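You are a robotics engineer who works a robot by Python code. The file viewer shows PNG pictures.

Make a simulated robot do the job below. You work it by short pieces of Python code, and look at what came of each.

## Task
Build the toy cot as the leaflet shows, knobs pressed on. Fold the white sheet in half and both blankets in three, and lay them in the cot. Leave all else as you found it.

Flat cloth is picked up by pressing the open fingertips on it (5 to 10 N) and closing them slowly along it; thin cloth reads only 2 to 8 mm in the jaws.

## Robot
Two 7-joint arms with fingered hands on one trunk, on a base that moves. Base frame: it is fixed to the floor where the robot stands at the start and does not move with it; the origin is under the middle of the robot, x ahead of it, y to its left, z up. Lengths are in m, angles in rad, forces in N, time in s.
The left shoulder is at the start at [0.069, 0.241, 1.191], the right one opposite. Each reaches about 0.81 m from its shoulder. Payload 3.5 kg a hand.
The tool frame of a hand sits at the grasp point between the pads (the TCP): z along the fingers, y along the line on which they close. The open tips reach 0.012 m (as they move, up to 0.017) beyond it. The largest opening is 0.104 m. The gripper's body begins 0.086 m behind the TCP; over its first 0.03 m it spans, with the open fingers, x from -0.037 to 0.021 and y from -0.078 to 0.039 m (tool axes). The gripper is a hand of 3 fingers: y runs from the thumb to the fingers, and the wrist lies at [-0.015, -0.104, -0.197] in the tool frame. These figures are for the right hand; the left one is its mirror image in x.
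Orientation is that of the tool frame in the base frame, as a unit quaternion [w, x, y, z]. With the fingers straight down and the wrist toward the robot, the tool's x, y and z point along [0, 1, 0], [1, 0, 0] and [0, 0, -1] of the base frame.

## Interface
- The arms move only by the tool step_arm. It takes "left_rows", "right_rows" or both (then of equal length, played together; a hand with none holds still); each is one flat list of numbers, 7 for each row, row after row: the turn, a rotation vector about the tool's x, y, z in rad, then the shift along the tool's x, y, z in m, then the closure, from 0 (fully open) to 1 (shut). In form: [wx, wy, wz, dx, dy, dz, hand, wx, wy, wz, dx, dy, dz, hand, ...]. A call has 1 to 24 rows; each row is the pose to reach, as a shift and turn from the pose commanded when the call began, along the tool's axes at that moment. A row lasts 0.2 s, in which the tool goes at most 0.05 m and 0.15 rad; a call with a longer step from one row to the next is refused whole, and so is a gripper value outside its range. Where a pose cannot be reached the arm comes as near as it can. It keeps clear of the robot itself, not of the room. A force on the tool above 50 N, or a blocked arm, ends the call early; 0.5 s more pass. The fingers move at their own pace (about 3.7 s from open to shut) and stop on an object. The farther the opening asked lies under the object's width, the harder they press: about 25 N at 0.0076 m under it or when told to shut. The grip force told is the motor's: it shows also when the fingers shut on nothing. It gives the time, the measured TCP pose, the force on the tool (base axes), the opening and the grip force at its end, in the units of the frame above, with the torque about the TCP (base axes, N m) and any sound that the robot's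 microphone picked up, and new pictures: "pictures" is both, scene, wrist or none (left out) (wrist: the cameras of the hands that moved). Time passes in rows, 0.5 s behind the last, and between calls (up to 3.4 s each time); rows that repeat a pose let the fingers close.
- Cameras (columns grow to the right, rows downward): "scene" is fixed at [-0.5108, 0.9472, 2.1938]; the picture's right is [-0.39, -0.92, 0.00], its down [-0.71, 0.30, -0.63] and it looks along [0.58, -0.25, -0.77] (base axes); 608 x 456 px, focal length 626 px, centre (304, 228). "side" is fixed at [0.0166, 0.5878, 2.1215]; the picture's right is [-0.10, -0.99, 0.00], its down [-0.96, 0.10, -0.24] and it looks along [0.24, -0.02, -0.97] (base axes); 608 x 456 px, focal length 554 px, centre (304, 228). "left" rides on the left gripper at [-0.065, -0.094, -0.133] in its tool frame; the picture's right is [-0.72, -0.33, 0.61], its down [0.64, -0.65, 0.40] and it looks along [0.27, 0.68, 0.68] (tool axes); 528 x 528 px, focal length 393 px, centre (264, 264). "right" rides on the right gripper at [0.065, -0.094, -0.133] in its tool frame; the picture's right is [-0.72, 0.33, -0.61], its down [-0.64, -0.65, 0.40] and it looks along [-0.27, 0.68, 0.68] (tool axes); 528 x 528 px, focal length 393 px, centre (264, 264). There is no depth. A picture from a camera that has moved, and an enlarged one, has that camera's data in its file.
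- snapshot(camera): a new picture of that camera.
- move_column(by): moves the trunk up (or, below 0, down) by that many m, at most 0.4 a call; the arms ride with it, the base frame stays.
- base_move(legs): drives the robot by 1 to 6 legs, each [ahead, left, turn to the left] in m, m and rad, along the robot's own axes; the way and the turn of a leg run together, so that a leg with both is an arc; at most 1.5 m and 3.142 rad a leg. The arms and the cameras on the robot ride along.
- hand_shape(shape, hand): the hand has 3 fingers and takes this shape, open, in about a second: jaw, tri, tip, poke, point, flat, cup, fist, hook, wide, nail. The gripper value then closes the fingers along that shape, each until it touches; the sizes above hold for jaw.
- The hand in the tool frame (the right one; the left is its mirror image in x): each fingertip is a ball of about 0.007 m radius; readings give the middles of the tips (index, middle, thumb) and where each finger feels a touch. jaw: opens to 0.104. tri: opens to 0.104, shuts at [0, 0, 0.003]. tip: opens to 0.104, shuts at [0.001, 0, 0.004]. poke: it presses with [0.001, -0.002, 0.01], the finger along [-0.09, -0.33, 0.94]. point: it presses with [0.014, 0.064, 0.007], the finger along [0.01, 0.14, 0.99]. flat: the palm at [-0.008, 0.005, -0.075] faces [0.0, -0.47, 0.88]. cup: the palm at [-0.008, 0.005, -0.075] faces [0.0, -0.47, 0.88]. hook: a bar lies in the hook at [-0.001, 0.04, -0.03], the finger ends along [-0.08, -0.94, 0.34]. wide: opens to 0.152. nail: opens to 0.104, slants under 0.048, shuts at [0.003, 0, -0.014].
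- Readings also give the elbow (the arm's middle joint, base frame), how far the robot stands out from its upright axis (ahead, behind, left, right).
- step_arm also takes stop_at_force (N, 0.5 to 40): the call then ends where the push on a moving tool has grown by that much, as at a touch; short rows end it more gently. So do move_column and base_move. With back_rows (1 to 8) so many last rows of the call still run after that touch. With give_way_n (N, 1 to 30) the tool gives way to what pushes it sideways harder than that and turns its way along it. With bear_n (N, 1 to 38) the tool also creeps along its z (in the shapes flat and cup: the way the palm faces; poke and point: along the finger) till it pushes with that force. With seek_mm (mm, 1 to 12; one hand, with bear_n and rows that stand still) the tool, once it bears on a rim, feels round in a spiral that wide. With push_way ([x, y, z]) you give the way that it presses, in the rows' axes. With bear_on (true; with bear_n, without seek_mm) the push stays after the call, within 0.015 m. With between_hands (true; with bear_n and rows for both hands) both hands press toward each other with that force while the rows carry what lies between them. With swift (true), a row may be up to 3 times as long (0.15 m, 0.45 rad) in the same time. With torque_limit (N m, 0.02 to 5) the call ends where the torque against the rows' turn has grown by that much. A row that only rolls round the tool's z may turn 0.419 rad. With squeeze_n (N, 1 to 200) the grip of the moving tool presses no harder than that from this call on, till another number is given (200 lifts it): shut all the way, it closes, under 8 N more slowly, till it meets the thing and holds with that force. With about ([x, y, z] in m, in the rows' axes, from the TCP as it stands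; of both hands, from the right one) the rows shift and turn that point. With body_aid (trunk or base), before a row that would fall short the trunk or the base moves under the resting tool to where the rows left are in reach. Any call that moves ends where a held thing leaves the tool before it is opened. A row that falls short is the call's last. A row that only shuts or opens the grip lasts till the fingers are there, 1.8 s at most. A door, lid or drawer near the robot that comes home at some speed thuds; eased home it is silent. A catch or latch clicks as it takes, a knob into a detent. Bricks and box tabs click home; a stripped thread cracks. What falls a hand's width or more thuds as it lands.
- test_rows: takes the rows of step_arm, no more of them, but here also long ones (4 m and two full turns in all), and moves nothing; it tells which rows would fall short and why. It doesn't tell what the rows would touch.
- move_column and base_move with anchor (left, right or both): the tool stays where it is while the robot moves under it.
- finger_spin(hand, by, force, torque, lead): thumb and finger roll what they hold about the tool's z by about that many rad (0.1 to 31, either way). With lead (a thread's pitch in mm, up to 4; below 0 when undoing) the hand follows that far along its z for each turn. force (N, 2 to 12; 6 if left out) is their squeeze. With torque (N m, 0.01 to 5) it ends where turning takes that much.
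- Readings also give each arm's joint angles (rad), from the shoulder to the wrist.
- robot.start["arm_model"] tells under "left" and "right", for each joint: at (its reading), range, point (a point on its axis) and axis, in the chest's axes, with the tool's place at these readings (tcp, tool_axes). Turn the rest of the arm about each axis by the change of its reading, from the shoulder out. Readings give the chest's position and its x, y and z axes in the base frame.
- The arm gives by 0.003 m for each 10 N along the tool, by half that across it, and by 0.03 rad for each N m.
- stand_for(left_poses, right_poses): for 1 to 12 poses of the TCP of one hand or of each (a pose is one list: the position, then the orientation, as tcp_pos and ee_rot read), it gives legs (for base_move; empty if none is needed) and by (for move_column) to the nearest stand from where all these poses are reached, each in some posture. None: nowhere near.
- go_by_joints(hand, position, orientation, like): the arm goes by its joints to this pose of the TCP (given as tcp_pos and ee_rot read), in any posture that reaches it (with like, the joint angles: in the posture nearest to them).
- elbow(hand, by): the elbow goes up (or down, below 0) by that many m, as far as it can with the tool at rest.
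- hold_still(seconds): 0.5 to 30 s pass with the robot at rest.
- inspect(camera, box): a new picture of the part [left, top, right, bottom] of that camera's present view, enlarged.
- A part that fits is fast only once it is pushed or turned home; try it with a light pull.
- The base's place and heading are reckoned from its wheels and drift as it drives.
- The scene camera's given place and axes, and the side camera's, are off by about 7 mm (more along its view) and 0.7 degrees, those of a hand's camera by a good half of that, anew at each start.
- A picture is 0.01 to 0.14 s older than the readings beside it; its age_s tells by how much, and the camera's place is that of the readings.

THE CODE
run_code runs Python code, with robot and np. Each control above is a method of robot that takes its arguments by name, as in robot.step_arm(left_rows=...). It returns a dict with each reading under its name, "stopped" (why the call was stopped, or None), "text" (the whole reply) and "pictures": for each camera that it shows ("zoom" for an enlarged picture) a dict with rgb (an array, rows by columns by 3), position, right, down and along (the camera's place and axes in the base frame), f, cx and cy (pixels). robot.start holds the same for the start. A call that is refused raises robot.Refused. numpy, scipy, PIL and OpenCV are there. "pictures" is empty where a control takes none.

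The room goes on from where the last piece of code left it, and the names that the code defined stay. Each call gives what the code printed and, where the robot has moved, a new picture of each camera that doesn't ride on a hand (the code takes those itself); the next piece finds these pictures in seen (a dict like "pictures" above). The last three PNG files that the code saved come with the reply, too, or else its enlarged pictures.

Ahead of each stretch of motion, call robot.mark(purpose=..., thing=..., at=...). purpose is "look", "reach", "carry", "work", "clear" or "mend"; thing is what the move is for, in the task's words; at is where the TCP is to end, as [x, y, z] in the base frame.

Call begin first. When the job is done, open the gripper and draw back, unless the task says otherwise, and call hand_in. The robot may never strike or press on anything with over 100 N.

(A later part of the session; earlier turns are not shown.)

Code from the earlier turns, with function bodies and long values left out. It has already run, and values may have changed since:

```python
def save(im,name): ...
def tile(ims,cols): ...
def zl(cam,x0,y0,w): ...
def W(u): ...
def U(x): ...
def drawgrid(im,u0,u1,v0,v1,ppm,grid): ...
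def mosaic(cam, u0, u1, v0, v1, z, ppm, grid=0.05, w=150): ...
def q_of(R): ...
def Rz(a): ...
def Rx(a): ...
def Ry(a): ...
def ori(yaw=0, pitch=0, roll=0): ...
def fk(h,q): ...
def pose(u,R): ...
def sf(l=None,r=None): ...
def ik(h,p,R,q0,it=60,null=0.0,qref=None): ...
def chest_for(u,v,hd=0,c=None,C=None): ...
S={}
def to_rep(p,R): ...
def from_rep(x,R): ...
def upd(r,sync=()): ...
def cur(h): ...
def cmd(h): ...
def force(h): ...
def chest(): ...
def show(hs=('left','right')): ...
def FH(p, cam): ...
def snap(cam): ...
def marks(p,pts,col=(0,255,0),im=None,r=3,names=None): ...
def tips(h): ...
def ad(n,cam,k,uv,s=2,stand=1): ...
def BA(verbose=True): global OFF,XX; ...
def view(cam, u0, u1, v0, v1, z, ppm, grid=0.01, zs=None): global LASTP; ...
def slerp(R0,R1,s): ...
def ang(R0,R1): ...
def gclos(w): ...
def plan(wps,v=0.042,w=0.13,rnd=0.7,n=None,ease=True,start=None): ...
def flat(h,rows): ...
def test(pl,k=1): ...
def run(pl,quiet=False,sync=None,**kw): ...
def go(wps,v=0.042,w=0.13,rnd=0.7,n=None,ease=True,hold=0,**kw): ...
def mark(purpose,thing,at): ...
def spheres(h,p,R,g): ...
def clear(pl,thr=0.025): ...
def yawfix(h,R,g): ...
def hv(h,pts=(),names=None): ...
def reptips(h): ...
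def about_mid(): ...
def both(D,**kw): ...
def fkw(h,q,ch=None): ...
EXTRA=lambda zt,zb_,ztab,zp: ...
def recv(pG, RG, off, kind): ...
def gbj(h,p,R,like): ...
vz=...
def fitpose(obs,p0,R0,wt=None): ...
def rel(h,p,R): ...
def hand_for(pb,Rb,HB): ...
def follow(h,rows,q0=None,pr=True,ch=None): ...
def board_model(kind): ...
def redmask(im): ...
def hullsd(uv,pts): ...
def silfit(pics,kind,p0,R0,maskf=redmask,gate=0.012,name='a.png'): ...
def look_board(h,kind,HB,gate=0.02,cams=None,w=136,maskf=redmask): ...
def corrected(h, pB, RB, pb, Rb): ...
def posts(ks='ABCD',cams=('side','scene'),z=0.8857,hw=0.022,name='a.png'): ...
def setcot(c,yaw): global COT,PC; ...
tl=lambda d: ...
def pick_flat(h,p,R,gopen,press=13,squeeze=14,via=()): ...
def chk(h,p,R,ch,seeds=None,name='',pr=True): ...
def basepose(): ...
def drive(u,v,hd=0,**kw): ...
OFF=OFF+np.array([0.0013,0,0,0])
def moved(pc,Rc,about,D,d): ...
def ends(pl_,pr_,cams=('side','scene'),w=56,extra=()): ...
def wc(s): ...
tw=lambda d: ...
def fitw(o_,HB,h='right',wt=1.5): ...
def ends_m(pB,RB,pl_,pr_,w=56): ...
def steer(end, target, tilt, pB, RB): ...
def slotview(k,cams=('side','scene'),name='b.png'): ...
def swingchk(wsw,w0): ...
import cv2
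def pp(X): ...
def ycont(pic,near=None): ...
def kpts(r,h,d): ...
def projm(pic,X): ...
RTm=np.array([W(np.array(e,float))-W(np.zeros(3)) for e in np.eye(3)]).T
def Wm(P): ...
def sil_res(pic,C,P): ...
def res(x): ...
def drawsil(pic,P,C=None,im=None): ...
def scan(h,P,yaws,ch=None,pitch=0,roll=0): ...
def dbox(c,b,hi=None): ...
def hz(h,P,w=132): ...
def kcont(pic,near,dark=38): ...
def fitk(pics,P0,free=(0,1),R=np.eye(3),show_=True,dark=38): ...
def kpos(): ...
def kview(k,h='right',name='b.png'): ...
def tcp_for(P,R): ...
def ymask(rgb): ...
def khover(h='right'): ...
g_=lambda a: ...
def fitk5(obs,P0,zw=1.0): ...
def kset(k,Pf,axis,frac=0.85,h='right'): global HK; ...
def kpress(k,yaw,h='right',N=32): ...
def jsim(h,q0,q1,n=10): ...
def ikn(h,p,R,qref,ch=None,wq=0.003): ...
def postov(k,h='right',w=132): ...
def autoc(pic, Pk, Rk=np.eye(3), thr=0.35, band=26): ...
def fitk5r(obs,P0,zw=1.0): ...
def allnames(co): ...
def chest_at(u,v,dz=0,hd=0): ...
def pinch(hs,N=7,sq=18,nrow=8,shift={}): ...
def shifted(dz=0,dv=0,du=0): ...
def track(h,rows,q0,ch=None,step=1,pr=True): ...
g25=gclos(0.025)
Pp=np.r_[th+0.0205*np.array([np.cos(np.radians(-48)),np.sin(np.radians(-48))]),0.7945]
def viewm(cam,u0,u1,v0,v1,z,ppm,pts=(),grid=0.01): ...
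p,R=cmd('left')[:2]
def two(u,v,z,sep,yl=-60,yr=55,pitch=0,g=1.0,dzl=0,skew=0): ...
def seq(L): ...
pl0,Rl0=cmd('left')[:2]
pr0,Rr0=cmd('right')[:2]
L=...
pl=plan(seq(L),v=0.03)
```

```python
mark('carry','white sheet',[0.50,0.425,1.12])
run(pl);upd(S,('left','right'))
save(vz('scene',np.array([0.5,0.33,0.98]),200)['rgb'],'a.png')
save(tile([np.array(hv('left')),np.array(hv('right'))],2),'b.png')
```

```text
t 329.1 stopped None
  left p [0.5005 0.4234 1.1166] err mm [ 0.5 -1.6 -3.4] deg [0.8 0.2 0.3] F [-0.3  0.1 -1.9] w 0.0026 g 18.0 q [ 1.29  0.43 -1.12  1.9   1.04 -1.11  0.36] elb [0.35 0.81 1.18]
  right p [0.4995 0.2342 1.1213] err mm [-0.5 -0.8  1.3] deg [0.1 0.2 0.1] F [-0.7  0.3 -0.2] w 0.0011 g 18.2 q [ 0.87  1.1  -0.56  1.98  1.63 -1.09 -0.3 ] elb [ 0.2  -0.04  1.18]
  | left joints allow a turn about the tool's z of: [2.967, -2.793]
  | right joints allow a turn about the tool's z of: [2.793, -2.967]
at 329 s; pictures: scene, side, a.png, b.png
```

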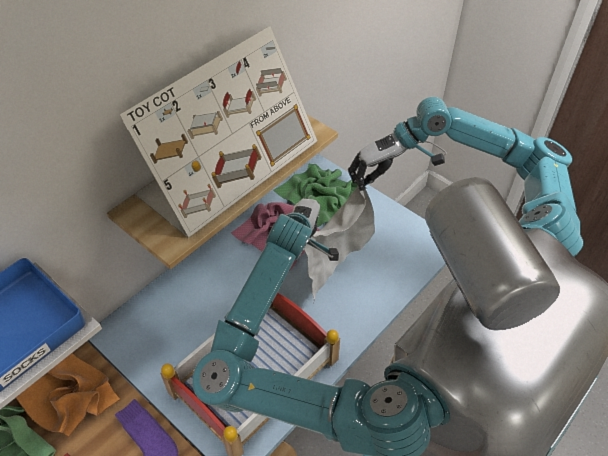

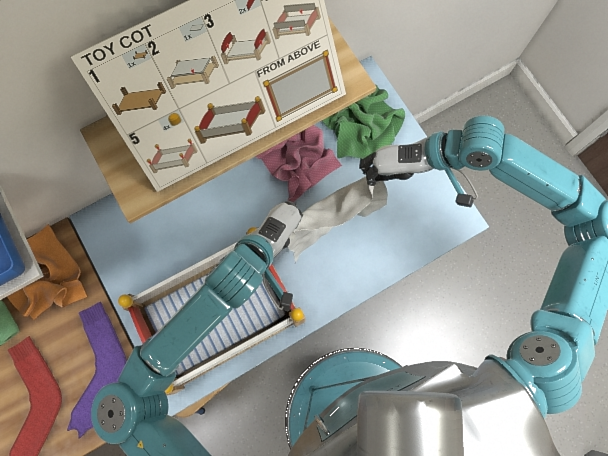

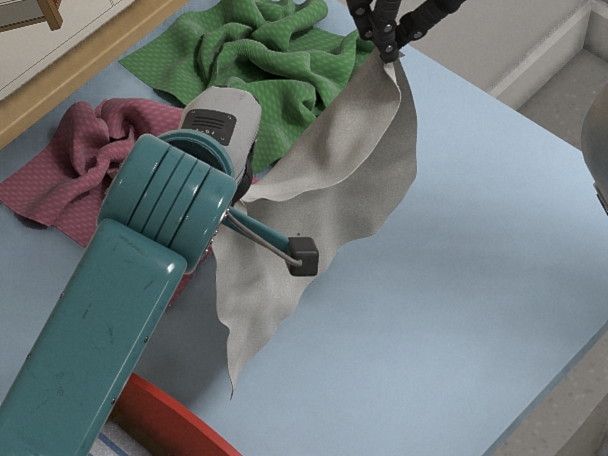

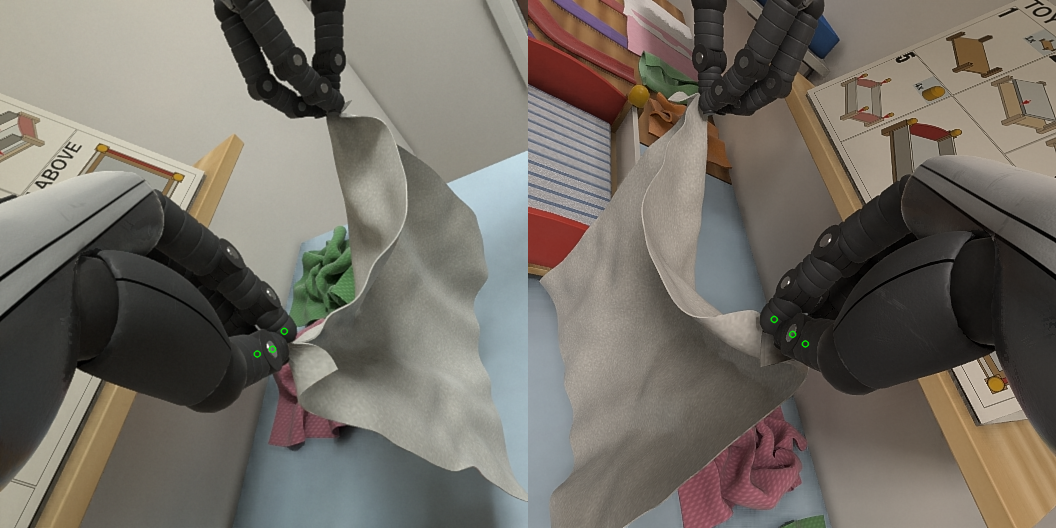

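```python
pL_=FH(snap('left'),'left');pR_=FH(snap('right'),'right')
def ray(pic,uv):
    d=np.array(pic['along'])+np.array(pic['right'])*(uv[0]-pic['cx'])/pic['f']+np.array(pic['down'])*(uv[1]-pic['cy'])/pic['f']
    return np.array(pic['position']),d/np.linalg.norm(d)
def tri2(a,ua,b,ub):
    o1,d1=ray(a,ua);o2,d2=ray(b,ub)
    t=np.linalg.lstsq(np.c_[d1,-d2],o2-o1,rcond=None)[0]
    X1,X2=o1+t[0]*d1,o2+t[1]*d2
    return U((X1+X2)/2),np.linalg.norm(X1-X2)
def dens(P,n=200):
    P=np.array(P,float);L=np.r_[0,np.cumsum(np.linalg.norm(np.diff(P,axis=0),axis=1))];s_=np.linspace(0,L[-1],n)
    return np.c_[np.interp(s_,L,P[:,0]),np.interp(s_,L,P[:,1])]
scz=vz('scene',np.array([0.5,0.33,0.98]),200)
A_=[(340,113),(360,114),(385,122),(398,148),(406,180),(406,215),(397,240),(380,262),(365,285),(355,302),(335,312),(325,335)]
B_=dens([(387,62),(398,90),(397,105),(387,125),(372,152),(345,178),(320,190),(290,196),(260,200),(240,205)])
pts=[]
for a in A_:
    best=min((tri2(pL_,a,scz,b) for b in B_),key=lambda x:x[1]);pts.append(best[0]);print(np.round(best[0],3),round(best[1],4))
print('len',np.linalg.norm(np.diff(np.array([cur('right')[0]]+pts+[cur('left')[0]]),axis=0),axis=1).sum())
print('BL',tri2(scz,(232,398),pR_,(12,276)),tri2(scz,(232,398),pL_,(527,502)))
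print('BR',tri2(scz,(375,236),pL_,(486,277)),tri2(scz,(416,175),pL_,(475,212)))
```

```text
[0.413 0.421 1.19 ] 0.0
[0.415 0.41  1.183] 0.0001
[0.422 0.385 1.164] 0.0
[0.464 0.286 1.092] 0.0
[0.456 0.321 1.094] 0.0
[0.46  0.338 1.086] 0.0001
[0.466 0.35  1.082] 0.0003
[0.469 0.37  1.091] 0.0
[0.478 0.38  1.089] 0.0003
[0.487 0.384 1.083] 0.0004
[0.481 0.403 1.104] 0.0001
[0.493 0.408 1.094] 0.0003
len 0.5810294640899997
BL (array([0.4798, 0.4331, 0.8672]), np.float64(0.010611241552489364)) (array([0.4916, 0.422 , 0.8465]), np.float64(0.005368060463358586))
BR (array([0.4861, 0.2491, 0.9031]), np.float64(0.004264083627442074)) (array([0.4813, 0.2005, 0.9407]), np.float64(0.010193624562099263))
at 333 s; pictures: 1259_zoom.png
```

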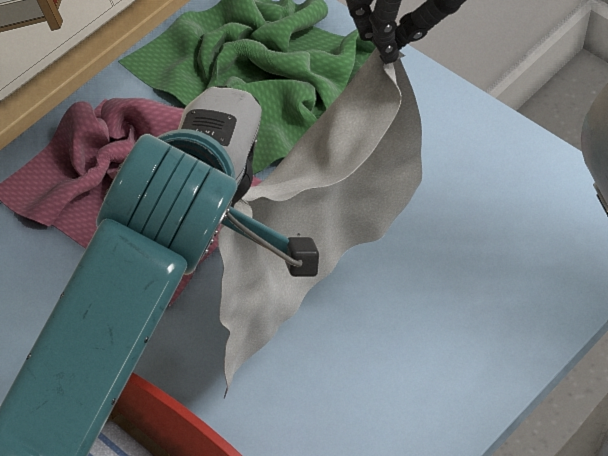

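```python
pl=plan(seq([two(0.49,0.40,1.20,0.213,-58,55,15)]),v=0.02)
t=test(pl)
run(pl)
save(vz('scene',np.array([0.49,0.40,1.06]),200)['rgb'],'a.png')
save(tile([np.array(hv('left')),np.array(hv('right'))],2),'b.png')
```

```text
test: every row is in reach
left fingertips at the last pose, as now bent (base frame): [[0.228, 0.665, 1.198], [0.235, 0.679, 1.199], [0.226, 0.674, 1.199]]
right fingertips at the last pose, as now bent (base frame): [[0.307, 0.485, 1.198], [0.325, 0.482, 1.199], [0.315, 0.479, 1.202]]
t 338.1 stopped None
  left p [0.49   0.5076 1.1997] err mm [-0.   1.1 -0.3] deg [-0.   0.2  0.3] F [-0.9 -0.3 -0.4] w 0.0026 g 18.6 q [ 1.4   0.65 -0.93  2.    1.34 -1.22  0.26] elb [0.33 0.87 1.22]
  right p [0.4899 0.294  1.2002] err mm [-0.1  0.5  0.2] deg [-0.  -0.3  0. ] F [-0.7  0.1  0.3] w 0.0011 g 17.9 q [ 1.16  0.94 -0.61  2.04  1.54 -1.28 -0.  ] elb [ 0.26 -0.01  1.2 ]
  | left joints allow a turn about the tool's z of: [2.967, -3.316]
  | right joints allow a turn about the tool's z of: [3.316, -2.967]
at 338 s; pictures: scene, side, a.png, b.png
```

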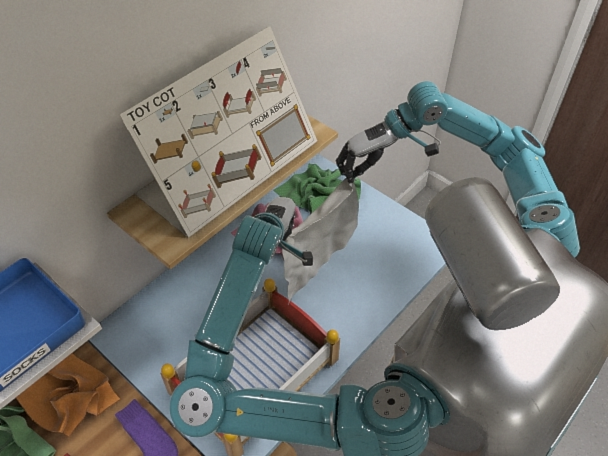

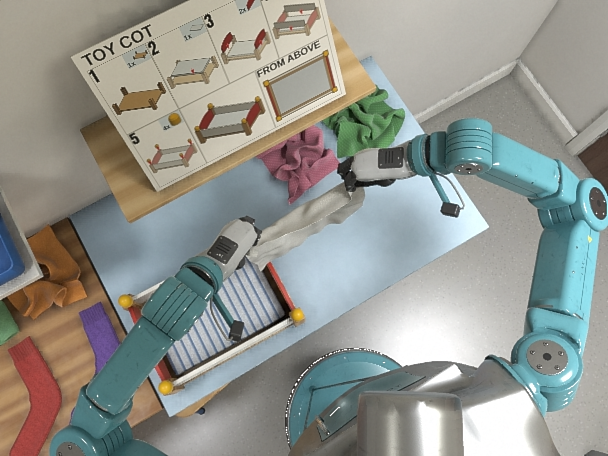

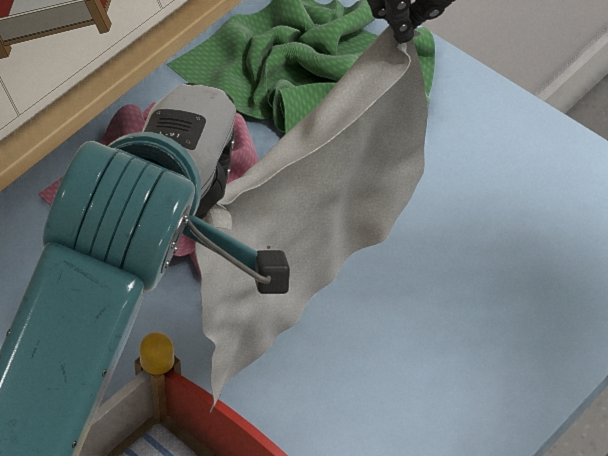

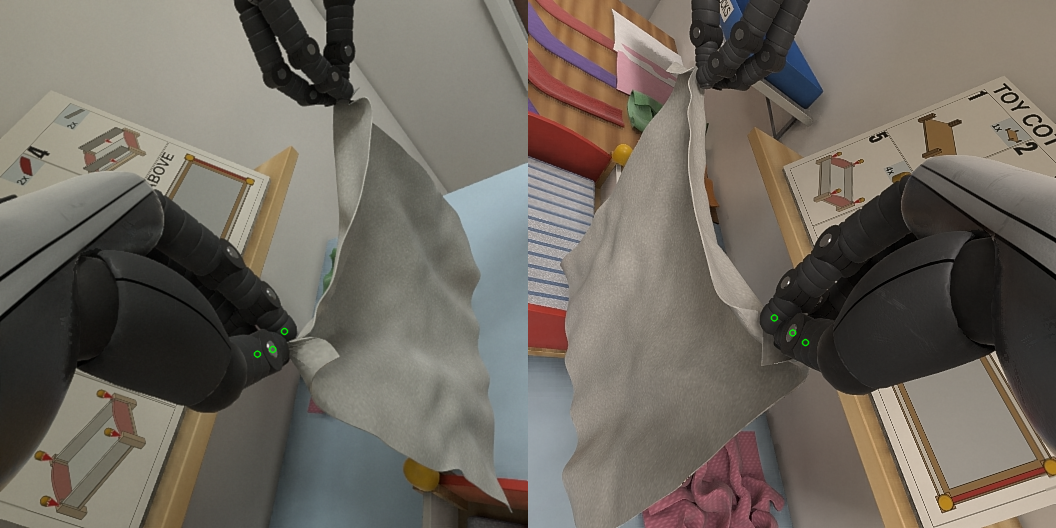

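```python
pL_=FH(snap('left'),'left');pR_=FH(snap('right'),'right');scz=vz('scene',np.array([0.49,0.40,1.06]),200)
save(np.hstack([pL_['rgb'],pR_['rgb']]),'b.png');save(scz['rgb'],'a.png')
def onu(pic,uv,u):
    o,d=ray(pic,uv);o=U(o);d=RTm.T@d;return o+d*(u-o[0])/d[0]
# view of the hanging plane
def viewu(pic,u,v0,v1,z0,z1,ppm):
    vv_,zz=np.meshgrid(np.arange(v1,v0,-1/ppm),np.arange(z1,z0,-1/ppm))
    q,_=projm(pic,Wm(np.c_[np.full(vv_.size,u),vv_.ravel(),zz.ravel()]))
    im=cv2.remap(pic['rgb'],(q[:,0]-.5).reshape(vv_.shape).astype(np.float32),(q[:,1]-.5).reshape(vv_.shape).astype(np.float32),cv2.INTER_LINEAR)
    for v_ in np.arange(np.ceil(v0*20)/20,v1,0.05):
        x=int((v1-v_)*ppm);cv2.line(im,(x,0),(x,im.shape[0]),(0,255,255),1);cv2.putText(im,f'{v_:.2f}',(x+2,12),0,0.4,(255,255,0),1)
    for z_ in np.arange(np.ceil(z0*20)/20,z1,0.05):
        y=int((z1-z_)*ppm);cv2.line(im,(0,y),(im.shape[1],y),(0,255,255),1);cv2.putText(im,f'{z_:.2f}',(2,y-2),0,0.4,(255,255,0),1)
    return im
save(np.hstack([viewu(pc,0.49,0.22,0.58,0.86,1.24,1300) for pc in (pL_,pR_,scz)]),'c.png')
```

```text
at 342 s; pictures: b.png, a.png, c.png
```

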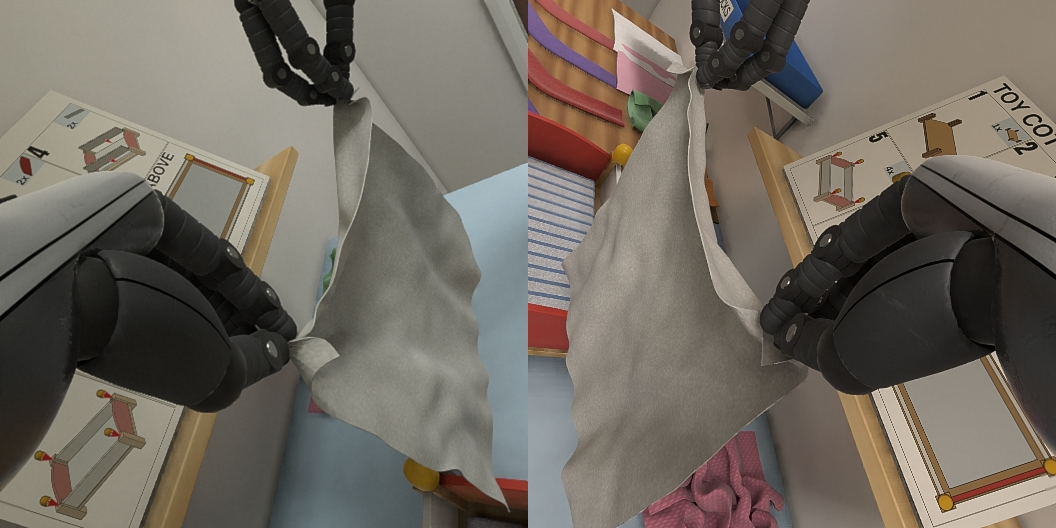

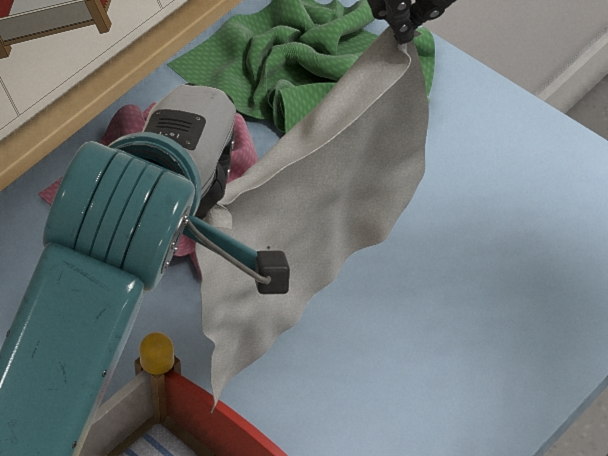

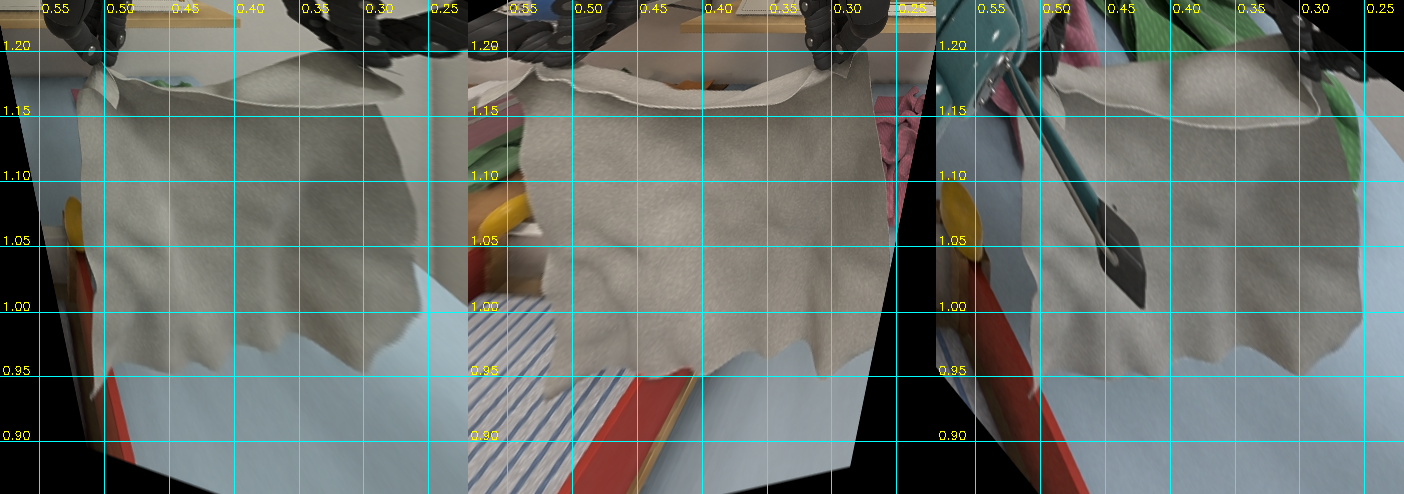

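```python
a=vz('side',np.array([0.49,0.29,1.02]),80)['rgb'];b=vz('scene',np.array([0.49,0.28,1.0]),80)['rgb']
c=hz('left',np.array([0.49,0.28,0.99]),150)['rgb']
save(np.hstack([a,b]),'a.png');save(g_(c),'b.png')
```

```text
at 343 s; pictures: a.png, b.png
```

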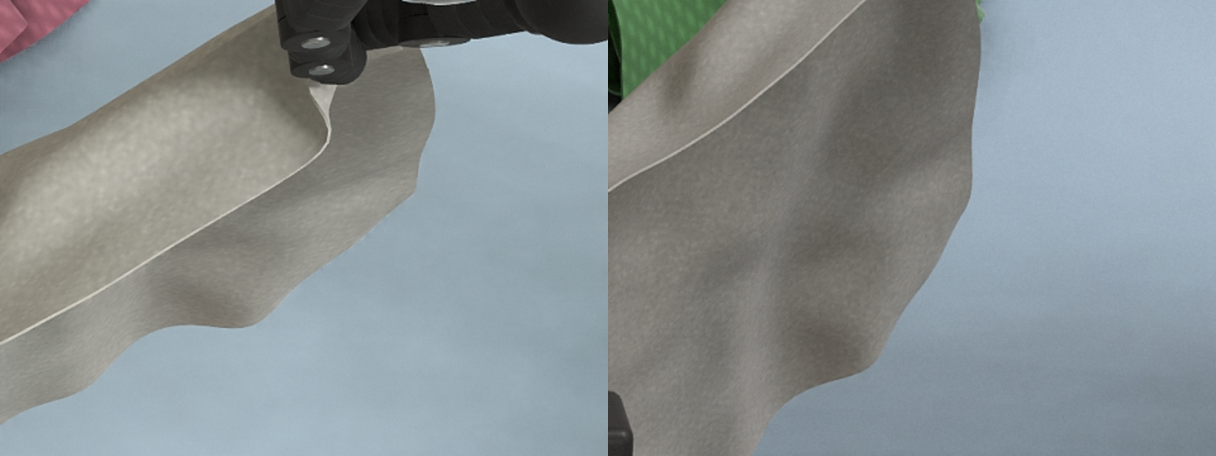

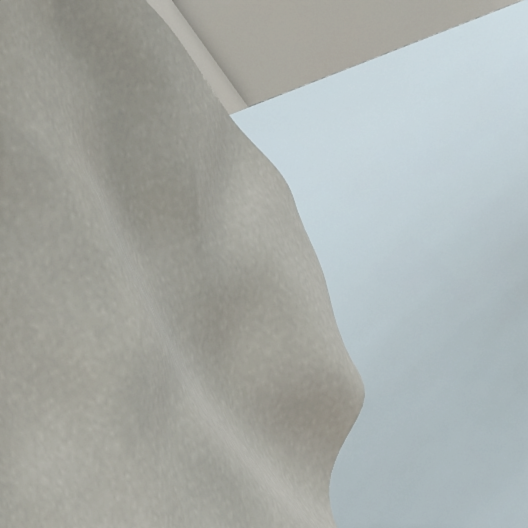

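```python
a=vz('side',np.array([0.49,0.29,1.02]),80);b=vz('scene',np.array([0.49,0.28,1.0]),80)
print(tri2(a,(416,191),b,(362,205)),tri2(a,(255,325),b,(265,366)),tri2(a,(180,324),b,(190,395)),tri2(a,(435,110),b,(373,50)))
a2=vz('side',np.array([0.49,0.27,1.0]),36);b2=vz('scene',np.array([0.49,0.27,0.99]),36)
def enh(x):
    x=x.astype(float);m=np.median(x[:, :250],axis=(0,1));return np.clip((x-m)*3.0+140,0,255).astype(np.uint8)
save(np.hstack([enh(a2['rgb']),enh(b2['rgb'])]),'a.png')
c=FH(zl('right',0,352,176),'right');save(g_(c['rgb']),'b.png')
```

```text
(array([0.4905, 0.2516, 0.9892]), np.float64(0.00012086993336367873)) (array([0.4855, 0.3053, 0.9594]), np.float64(0.0004972275174406392)) (array([0.5005, 0.3223, 0.9468]), np.float64(0.0026037599873205723)) (array([0.4906, 0.2548, 1.0685]), np.float64(0.0010572650635165888))
at 343 s; pictures: a.png, b.png
```

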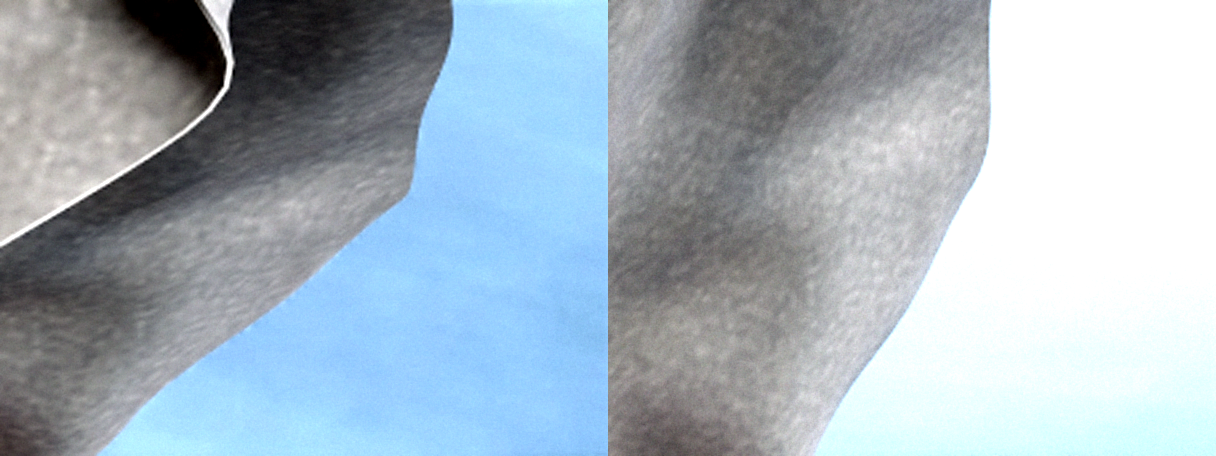

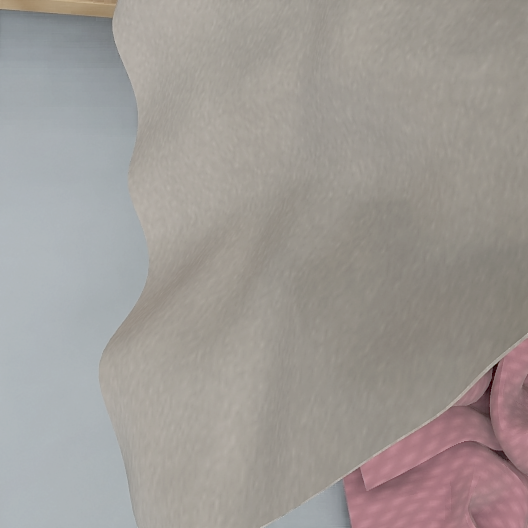

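```python
c,C=chest();bp=basepose()[0];print(c,bp)
chN=(c+[-0.07-bp[0],0.645-bp[1],0],C)
sep=0.215
def tw2(u,z,dzl=0.02,skew=0.0,pitch=15,yl=-58,yr=55,v=0.648,g=1.0,sp=None):
    return two(u,v,z,sep if sp is None else sp,yl,yr,pitch,g,dzl,skew-0.003)
start={h:(cmd(h)[0]+[-0.07-bp[0],0.645-bp[1],0],cmd(h)[1],1.0) for h in ('left','right')}
L=[tw2(0.335,1.19),tw2(0.335,1.06),tw2(0.50,1.045),tw2(0.555,0.965,pitch=10),tw2(0.49,0.925,dzl=0.01,skew=0.005,pitch=5),tw2(0.43,0.865,dzl=0,skew=0.01,pitch=0)]
for h in ('left','right'):
    print(h);track(h,[start[h]]+[w_[h] for w_ in L],S[h+'_joint angles'],chN)
clear({h:[w_[h] for w_ in L] for h in ('left','right')},0.03)
```

```text
[0.0584 0.464  1.2745] [0.0294 0.4691]
left
0 [0.391 0.682 1.2  ] e 0.0 [ 1.39  0.64 -0.93  2.    1.34 -1.21  0.26] elb [0.23 1.04 1.22] m 0.51 4
1 [0.338 0.756 1.21 ] e 0.0001 [ 1.33  0.93 -0.8   2.22  1.53 -1.21  0.23] elb [0.17 1.11 1.23] m 0.29 4
2 [0.338 0.756 1.08 ] e 0.0001 [ 1.    1.02 -0.93  2.28  1.24 -0.93  0.14] elb [0.13 1.13 1.18] m 0.23 4
3 [0.503 0.756 1.065] e 0.0003 [ 1.15  0.65 -0.94  1.53  1.45 -0.98 -0.37] elb [0.21 1.04 1.17] m 0.99 4
4 [0.558 0.756 0.985] e 0.0002 [ 1.16  0.42 -0.97  1.04  1.48 -0.97 -0.68] elb [0.24 0.98 1.15] m 0.82 2
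5 [0.488 0.756 0.935] e 0.0001 [ 1.02  0.56 -1.04  1.39  1.31 -0.93 -0.43] elb [0.2  1.02 1.13] m 0.96 2
6 [0.423 0.756 0.865] e 0.0001 [ 0.86  0.62 -1.11  1.55  1.12 -0.88 -0.28] elb [0.17 1.03 1.1 ] m 0.96 4
right
0 [0.391 0.469 1.2  ] e 0.0 [ 1.16  0.93 -0.61  2.04  1.55 -1.28 -0.  ] elb [0.16 0.17 1.2 ] m 0.48 4
1 [0.332 0.54  1.19 ] e 0.0001 [ 1.18  0.83 -0.68  2.3   1.35 -1.32  0.34] elb [0.18 0.19 1.19] m 0.21 4
2 [0.332 0.54  1.06 ] e 0.0001 [ 0.81  0.91 -0.81  2.33  1.05 -1.03  0.23] elb [0.13 0.17 1.14] m 0.18 4
3 [0.497 0.54  1.045] e 0.0002 [ 1.02  0.59 -0.83  1.59  1.26 -1.01 -0.27] elb [0.2  0.25 1.13] m 0.92 4
4 [0.552 0.54  0.965] e 0.0002 [ 1.06  0.39 -0.88  1.11  1.3  -0.96 -0.58] elb [0.23 0.31 1.13] m 0.79 2
5 [0.492 0.54  0.925] e 0.0001 [ 0.94  0.49 -0.93  1.38  1.16 -0.97 -0.37] elb [0.2  0.28 1.1 ] m 0.89 2
6 [0.437 0.54  0.865] e 0.0001 [ 0.8   0.52 -0.99  1.5   1.01 -0.95 -0.25] elb [0.17 0.27 1.08] m 0.93 2
rows 6 close: {('left', 'plate'): (0.017, 'tip', 5), ('left', 'redL'): (0.0192, 'thumb', 5), ('left', 'railN'): (0.0246, 'thumb', 5), ('left', 'C'): (0.0114, 'thumb', 5), ('right', 'plate'): (0.017, 'tip', 5), ('right', 'redR'): (0.0265, 'thumb', 5)}
at 343 s; pictures: none, as the robot has not moved
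```

```python
mark('carry','white sheet',[0.338,0.756,1.08])
drive(-0.07,0.645,0.0)
pl=plan(seq([tw2(0.338,1.19)]),v=0.025)
t=test(pl)
if t.startswith('every'):
    run(pl)
    pL_=FH(snap('left'),'left');pR_=FH(snap('right'),'right')
    save(np.hstack([pL_['rgb'],pR_['rgb']]),'b.png')
    save(np.hstack([viewu(pc,0.338,0.46,0.84,0.86,1.24,1300) for pc in (pL_,pR_)]),'c.png')
```

```text
t 345.4 stopped None
  left p [0.3893 0.6865 1.1993] err mm [0. 0. 0.] deg [0. 0. 0.] F [-0.6 -0.6 -1.2] w 0.0026 g 18.0 q [ 1.39  0.64 -0.93  2.    1.34 -1.22  0.26] elb [0.23 1.05 1.22]
  right p [0.3881 0.4731 1.1998] err mm [0. 0. 0.] deg [0. 0. 0.] F [-0.7  0.6  0.5] w 0.0011 g 18.5 q [ 1.16  0.94 -0.61  2.04  1.54 -1.28 -0.  ] elb [0.16 0.17 1.2 ]
(array([-0.0711,  0.6406]), np.float64(0.10801929320057965))
test: every row is in reach
left fingertips at the last pose, as now bent (base frame): [[-0.011, 0.829, 1.208], [-0.003, 0.843, 1.209], [-0.013, 0.839, 1.21]]
right fingertips at the last pose, as now bent (base frame): [[0.064, 0.645, 1.189], [0.082, 0.643, 1.189], [0.072, 0.64, 1.192]]
t 347.6 stopped None
  left p [0.3407 0.7543 1.21  ] err mm [-0.3 -1.2  0. ] deg [-0.   0.2 -0.1] F [-0.9 -0.7 -0.8] w 0.0028 g 18.1 q [ 1.33  0.9  -0.8   2.21  1.51 -1.22  0.24] elb [0.18 1.11 1.23]
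  right p [0.3346 0.5394 1.1905] err mm [-0.4 -1.1  0.5] deg [0.3 0.1 0.2] F [-0.6  0.5  0.4] w 0.0011 g 18.3 q [ 1.18  0.85 -0.68  2.28  1.38 -1.29  0.31] elb [0.18 0.19 1.2 ]
  | left joints allow a turn about the tool's z of: [3.316, -3.316]
  | right joints allow a turn about the tool's z of: [2.443, -3.491]
at 348 s; pictures: scene, side, b.png, c.png
```

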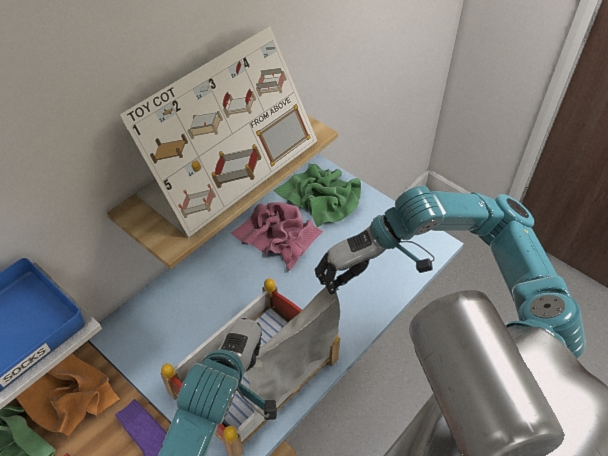

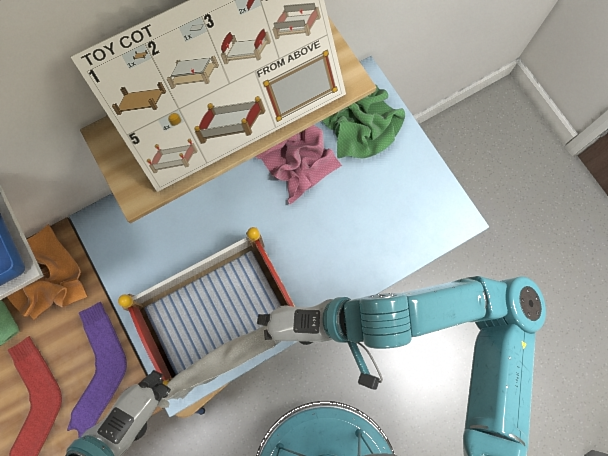

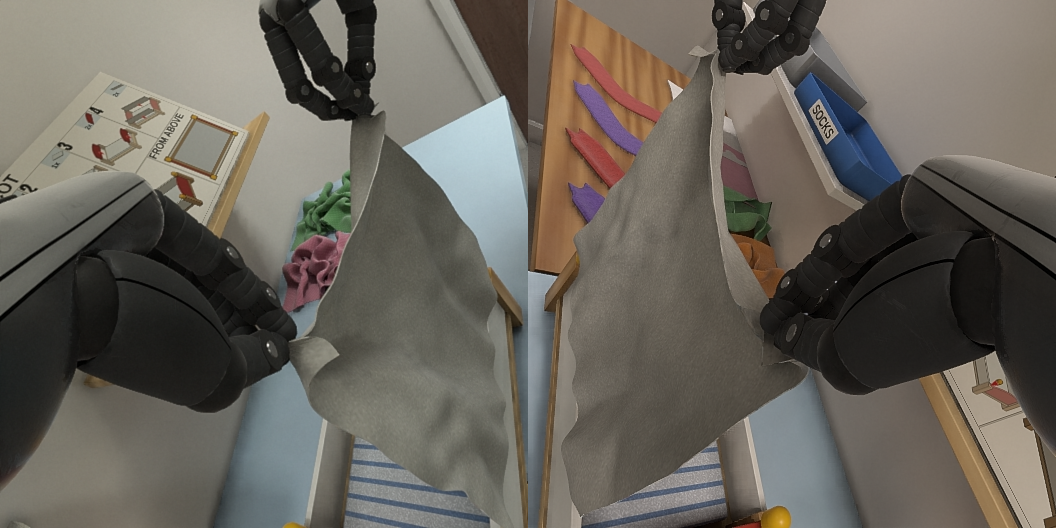

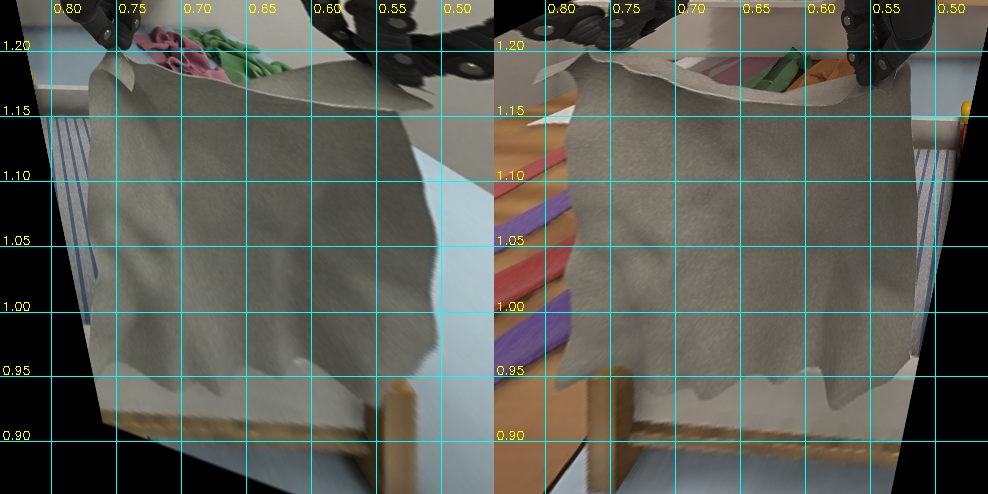

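```python
a=view('right',0.54,0.62,0.44,0.56,0.9017,3500,0.01);b=view('side',0.54,0.62,0.44,0.56,0.9017,3500,0.01)
c=view('left',0.54,0.62,0.72,0.84,0.9017,3500,0.01);d=view('side',0.54,0.62,0.72,0.84,0.9017,3500,0.01)
save(tile([a,b,c,d],2),'a.png')
```

```text
at 349 s; pictures: a.png
```

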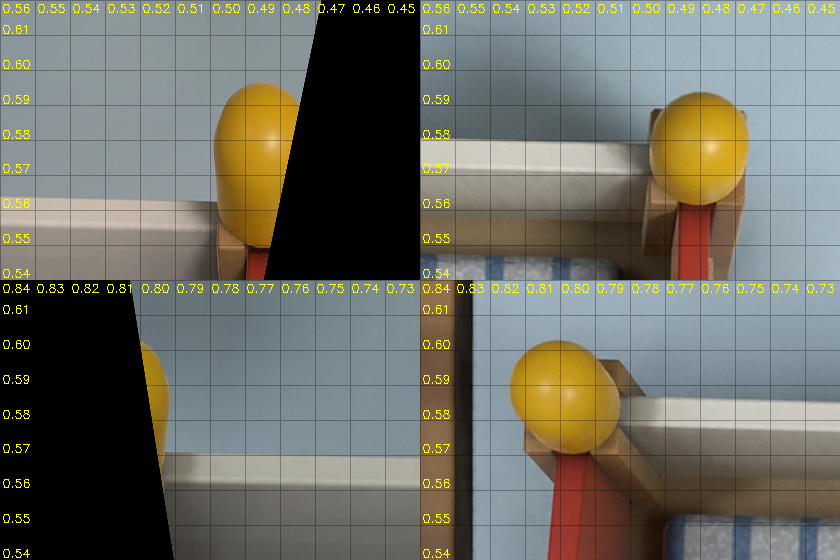

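```python
OFF[:2]+=np.array([-0.002,0.005]);upd(S,('left','right'))
mark('work','white sheet',[0.50,0.756,1.065])
pl=plan(seq([tw2(0.338,1.075),tw2(0.39,1.055),tw2(0.48,1.05)]),v=0.022)
print(len(pl['left']));t=test(pl)
def look(u=0.47,name='a.png'):
    pL_=FH(snap('left'),'left');pR_=FH(snap('right'),'right')
    save(np.hstack([pL_['rgb'],pR_['rgb']]),'b.png')
    a=mosaic('side',0.33,0.63,0.45,0.85,0.841,1800,grid=0.05,w=150);b=mosaic('scene',0.33,0.63,0.45,0.85,0.841,1800,grid=0.05,w=150)
    save(np.hstack([np.array(a),np.array(b)]),name)
    return pL_,pR_
if t.startswith('every'):
    run(pl);pL_,pR_=look()
```

```text
14
test: every row is in reach
left fingertips at the last pose, as now bent (base frame): [[0.114, 0.893, 1.069], [0.122, 0.907, 1.07], [0.113, 0.903, 1.07]]
right fingertips at the last pose, as now bent (base frame): [[0.19, 0.708, 1.048], [0.208, 0.705, 1.049], [0.198, 0.702, 1.051]]
t 351.7 stopped stopped in row 13 (left hand): the held thing left the tool; the commanded pose is now the measured one
  left p [0.4581 0.756  1.071 ] err mm [0. 0. 0.] deg [0. 0. 0.] F [-0.9 -0.1 -1. ] w 0.0 g 11.0 q [ 1.11  0.77 -0.95  1.76  1.41 -0.96 -0.22] elb [0.19 1.07 1.17]
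  right p [0.4521 0.5403 1.0506] err mm [0. 0. 0.] deg [0. 0. 0.] F [-1.1  0.9  0. ] w 0.001 g 18.5 q [ 0.98  0.7  -0.85  1.82  1.22 -1.01 -0.11] elb [0.18 0.22 1.14]
  | left joints allow a turn about the tool's z of: [2.618, -2.967]
  | right joints allow a turn about the tool's z of: [2.967, -2.793]
  | stopped in row 13 (left hand): the held thing left the tool; the commanded pose is now the measured one
at 352 s; pictures: scene, side, b.png, a.png
```

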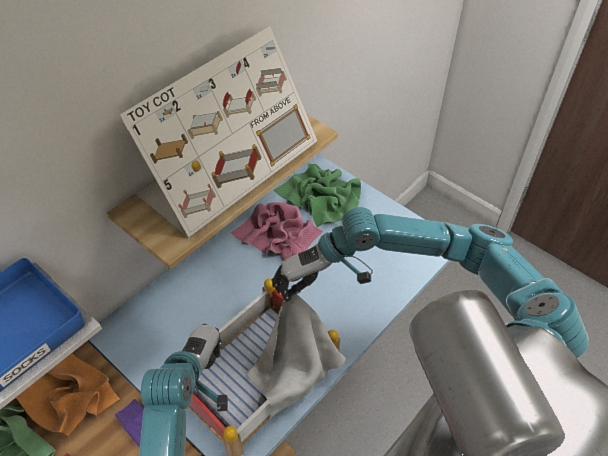

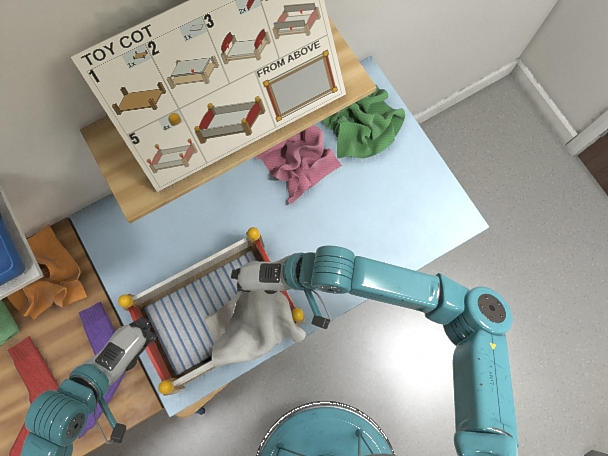

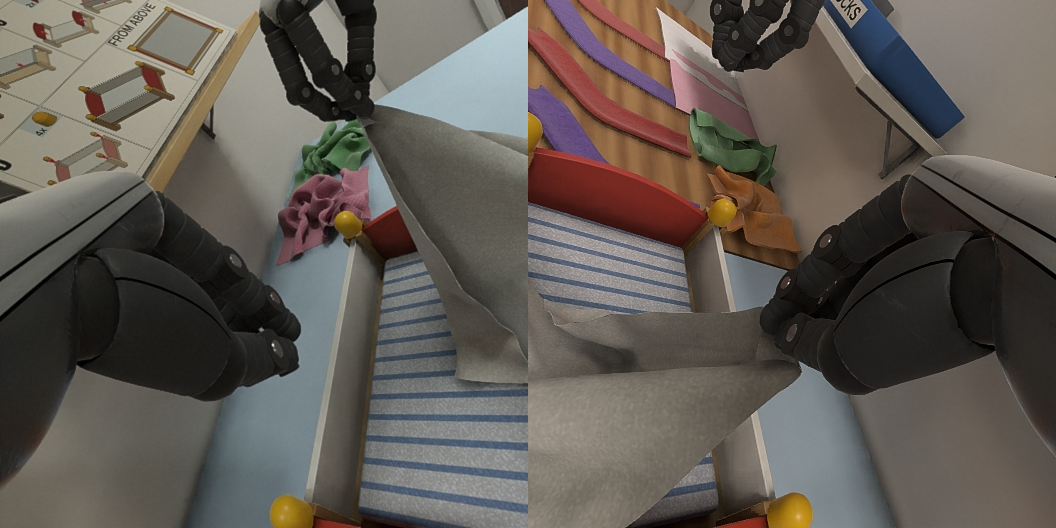

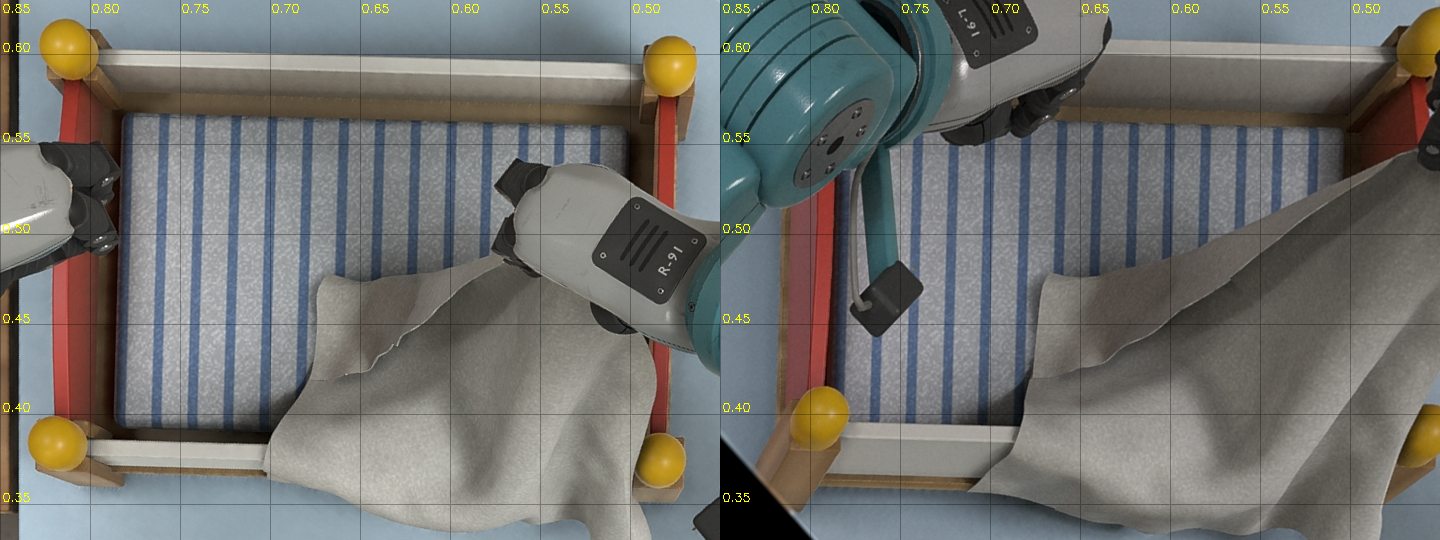

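```python
a=vz('side',np.array([0.39,0.58,0.86]),150)['rgb'];b=vz('scene',np.array([0.39,0.58,0.88]),150)['rgb']
save(np.hstack([a,b]),'a.png')
a=vz('side',np.array([0.45,0.66,0.85]),50)['rgb'];b=vz('scene',np.array([0.45,0.66,0.85]),50)['rgb']
save(np.hstack([a,b]),'b.png')
save(g_(hz('right',cur('right')[0]-[0,0,0.01],130)['rgb']),'c.png')
```

```text
at 353 s; pictures: a.png, b.png, c.png
```

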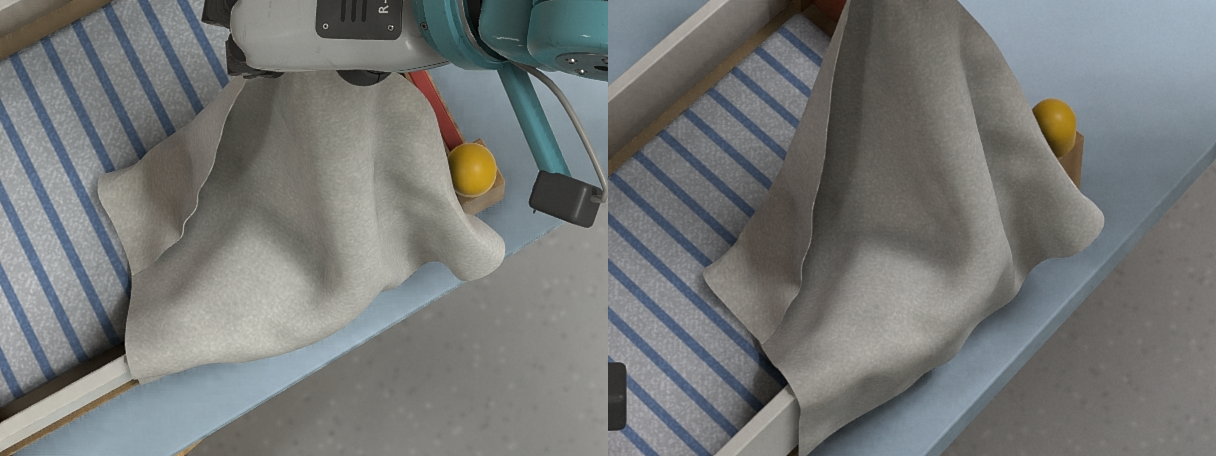

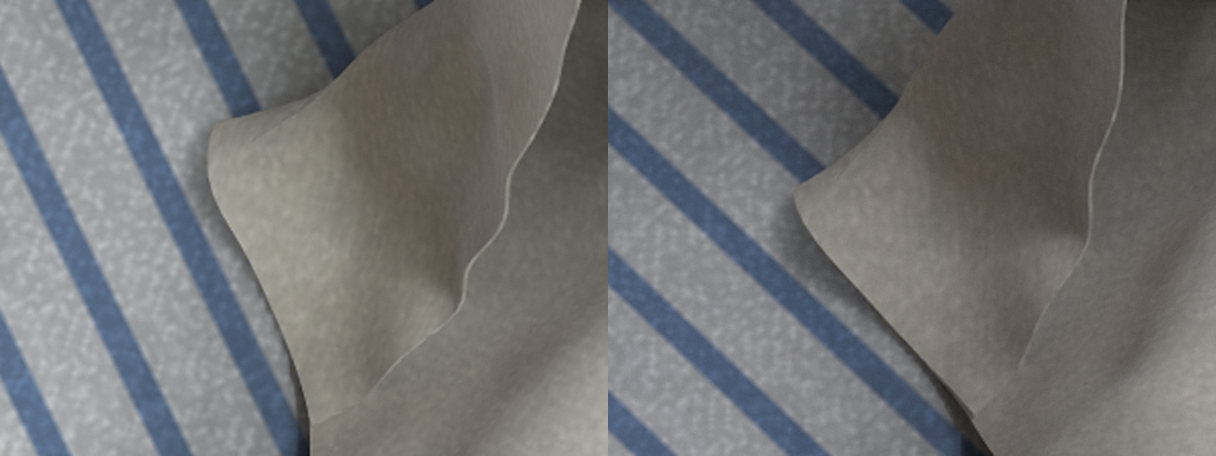

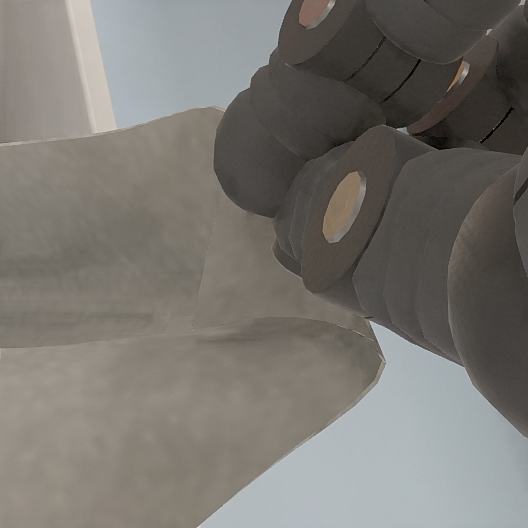

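```python
mark('mend','white sheet',[0.50,0.45,1.25])
pr,Rr=cmd('right')[:2];pl_,Rl=cmd('left')[:2]
g4_=gclos(0.034)
pl=plan({'right':[(np.array([0.43,0.56,1.16]),ori(52,15),1.0),(np.array([0.44,0.55,1.27]),ori(48,18),1.0),(np.array([0.46,0.50,1.285]),ori(42,18),1.0)],
         'left':[(pl_+[0,0.005,0.0],Rl,g4_),(pl_+[-0.01,0.01,0.0],ori(-55,10),g4_),(pl_+[-0.02,0.01,0.0],ori(-52,5),g4_)]},v=0.024)
t=test(pl)
if t.startswith('every'):
    run(pl)
    pL_=FH(snap('left'),'left');pR_=FH(snap('right'),'right')
    save(np.hstack([pL_['rgb'],pR_['rgb']]),'b.png')
    a=vz('side',np.array([0.46,0.50,1.08]),150)['rgb'];b=vz('scene',np.array([0.46,0.50,1.10]),200)['rgb']
    save(np.hstack([a,b]),'a.png')
```

```text
test: every row is in reach
left fingertips at the last pose, as now bent (base frame): [[0.067, 0.882, 1.067], [0.075, 0.899, 1.069], [0.063, 0.894, 1.069]]
right fingertips at the last pose, as now bent (base frame): [[0.191, 0.665, 1.284], [0.209, 0.658, 1.284], [0.198, 0.658, 1.287]]
t 355.9 stopped None
  right p [0.4598 0.4998 1.2853] err mm [-0.2 -0.2  0.3] deg [-0.  -0.   0.2] F [-0.8  1.3  0.3] w 0.001 g 5.4 q [ 1.44  0.67 -0.68  1.78  1.32 -1.42  0.21] elb [0.22 0.23 1.24]
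  left p [0.438  0.7661 1.0714] err mm [-0.2  0.   0.4] deg [-0.2 -0.2  0.1] F [-0.5  0.  -0.9] w 0.0331 g 0.0 q [ 1.18  0.77 -1.    1.85  1.27 -1.14  0.04] elb [0.2  1.07 1.18]
  | left joints allow a turn about the tool's z of: [2.793, -2.967]
  | right joints allow a turn about the tool's z of: [3.142, -1.745]
at 356 s; pictures: scene, side, b.png, a.png
```

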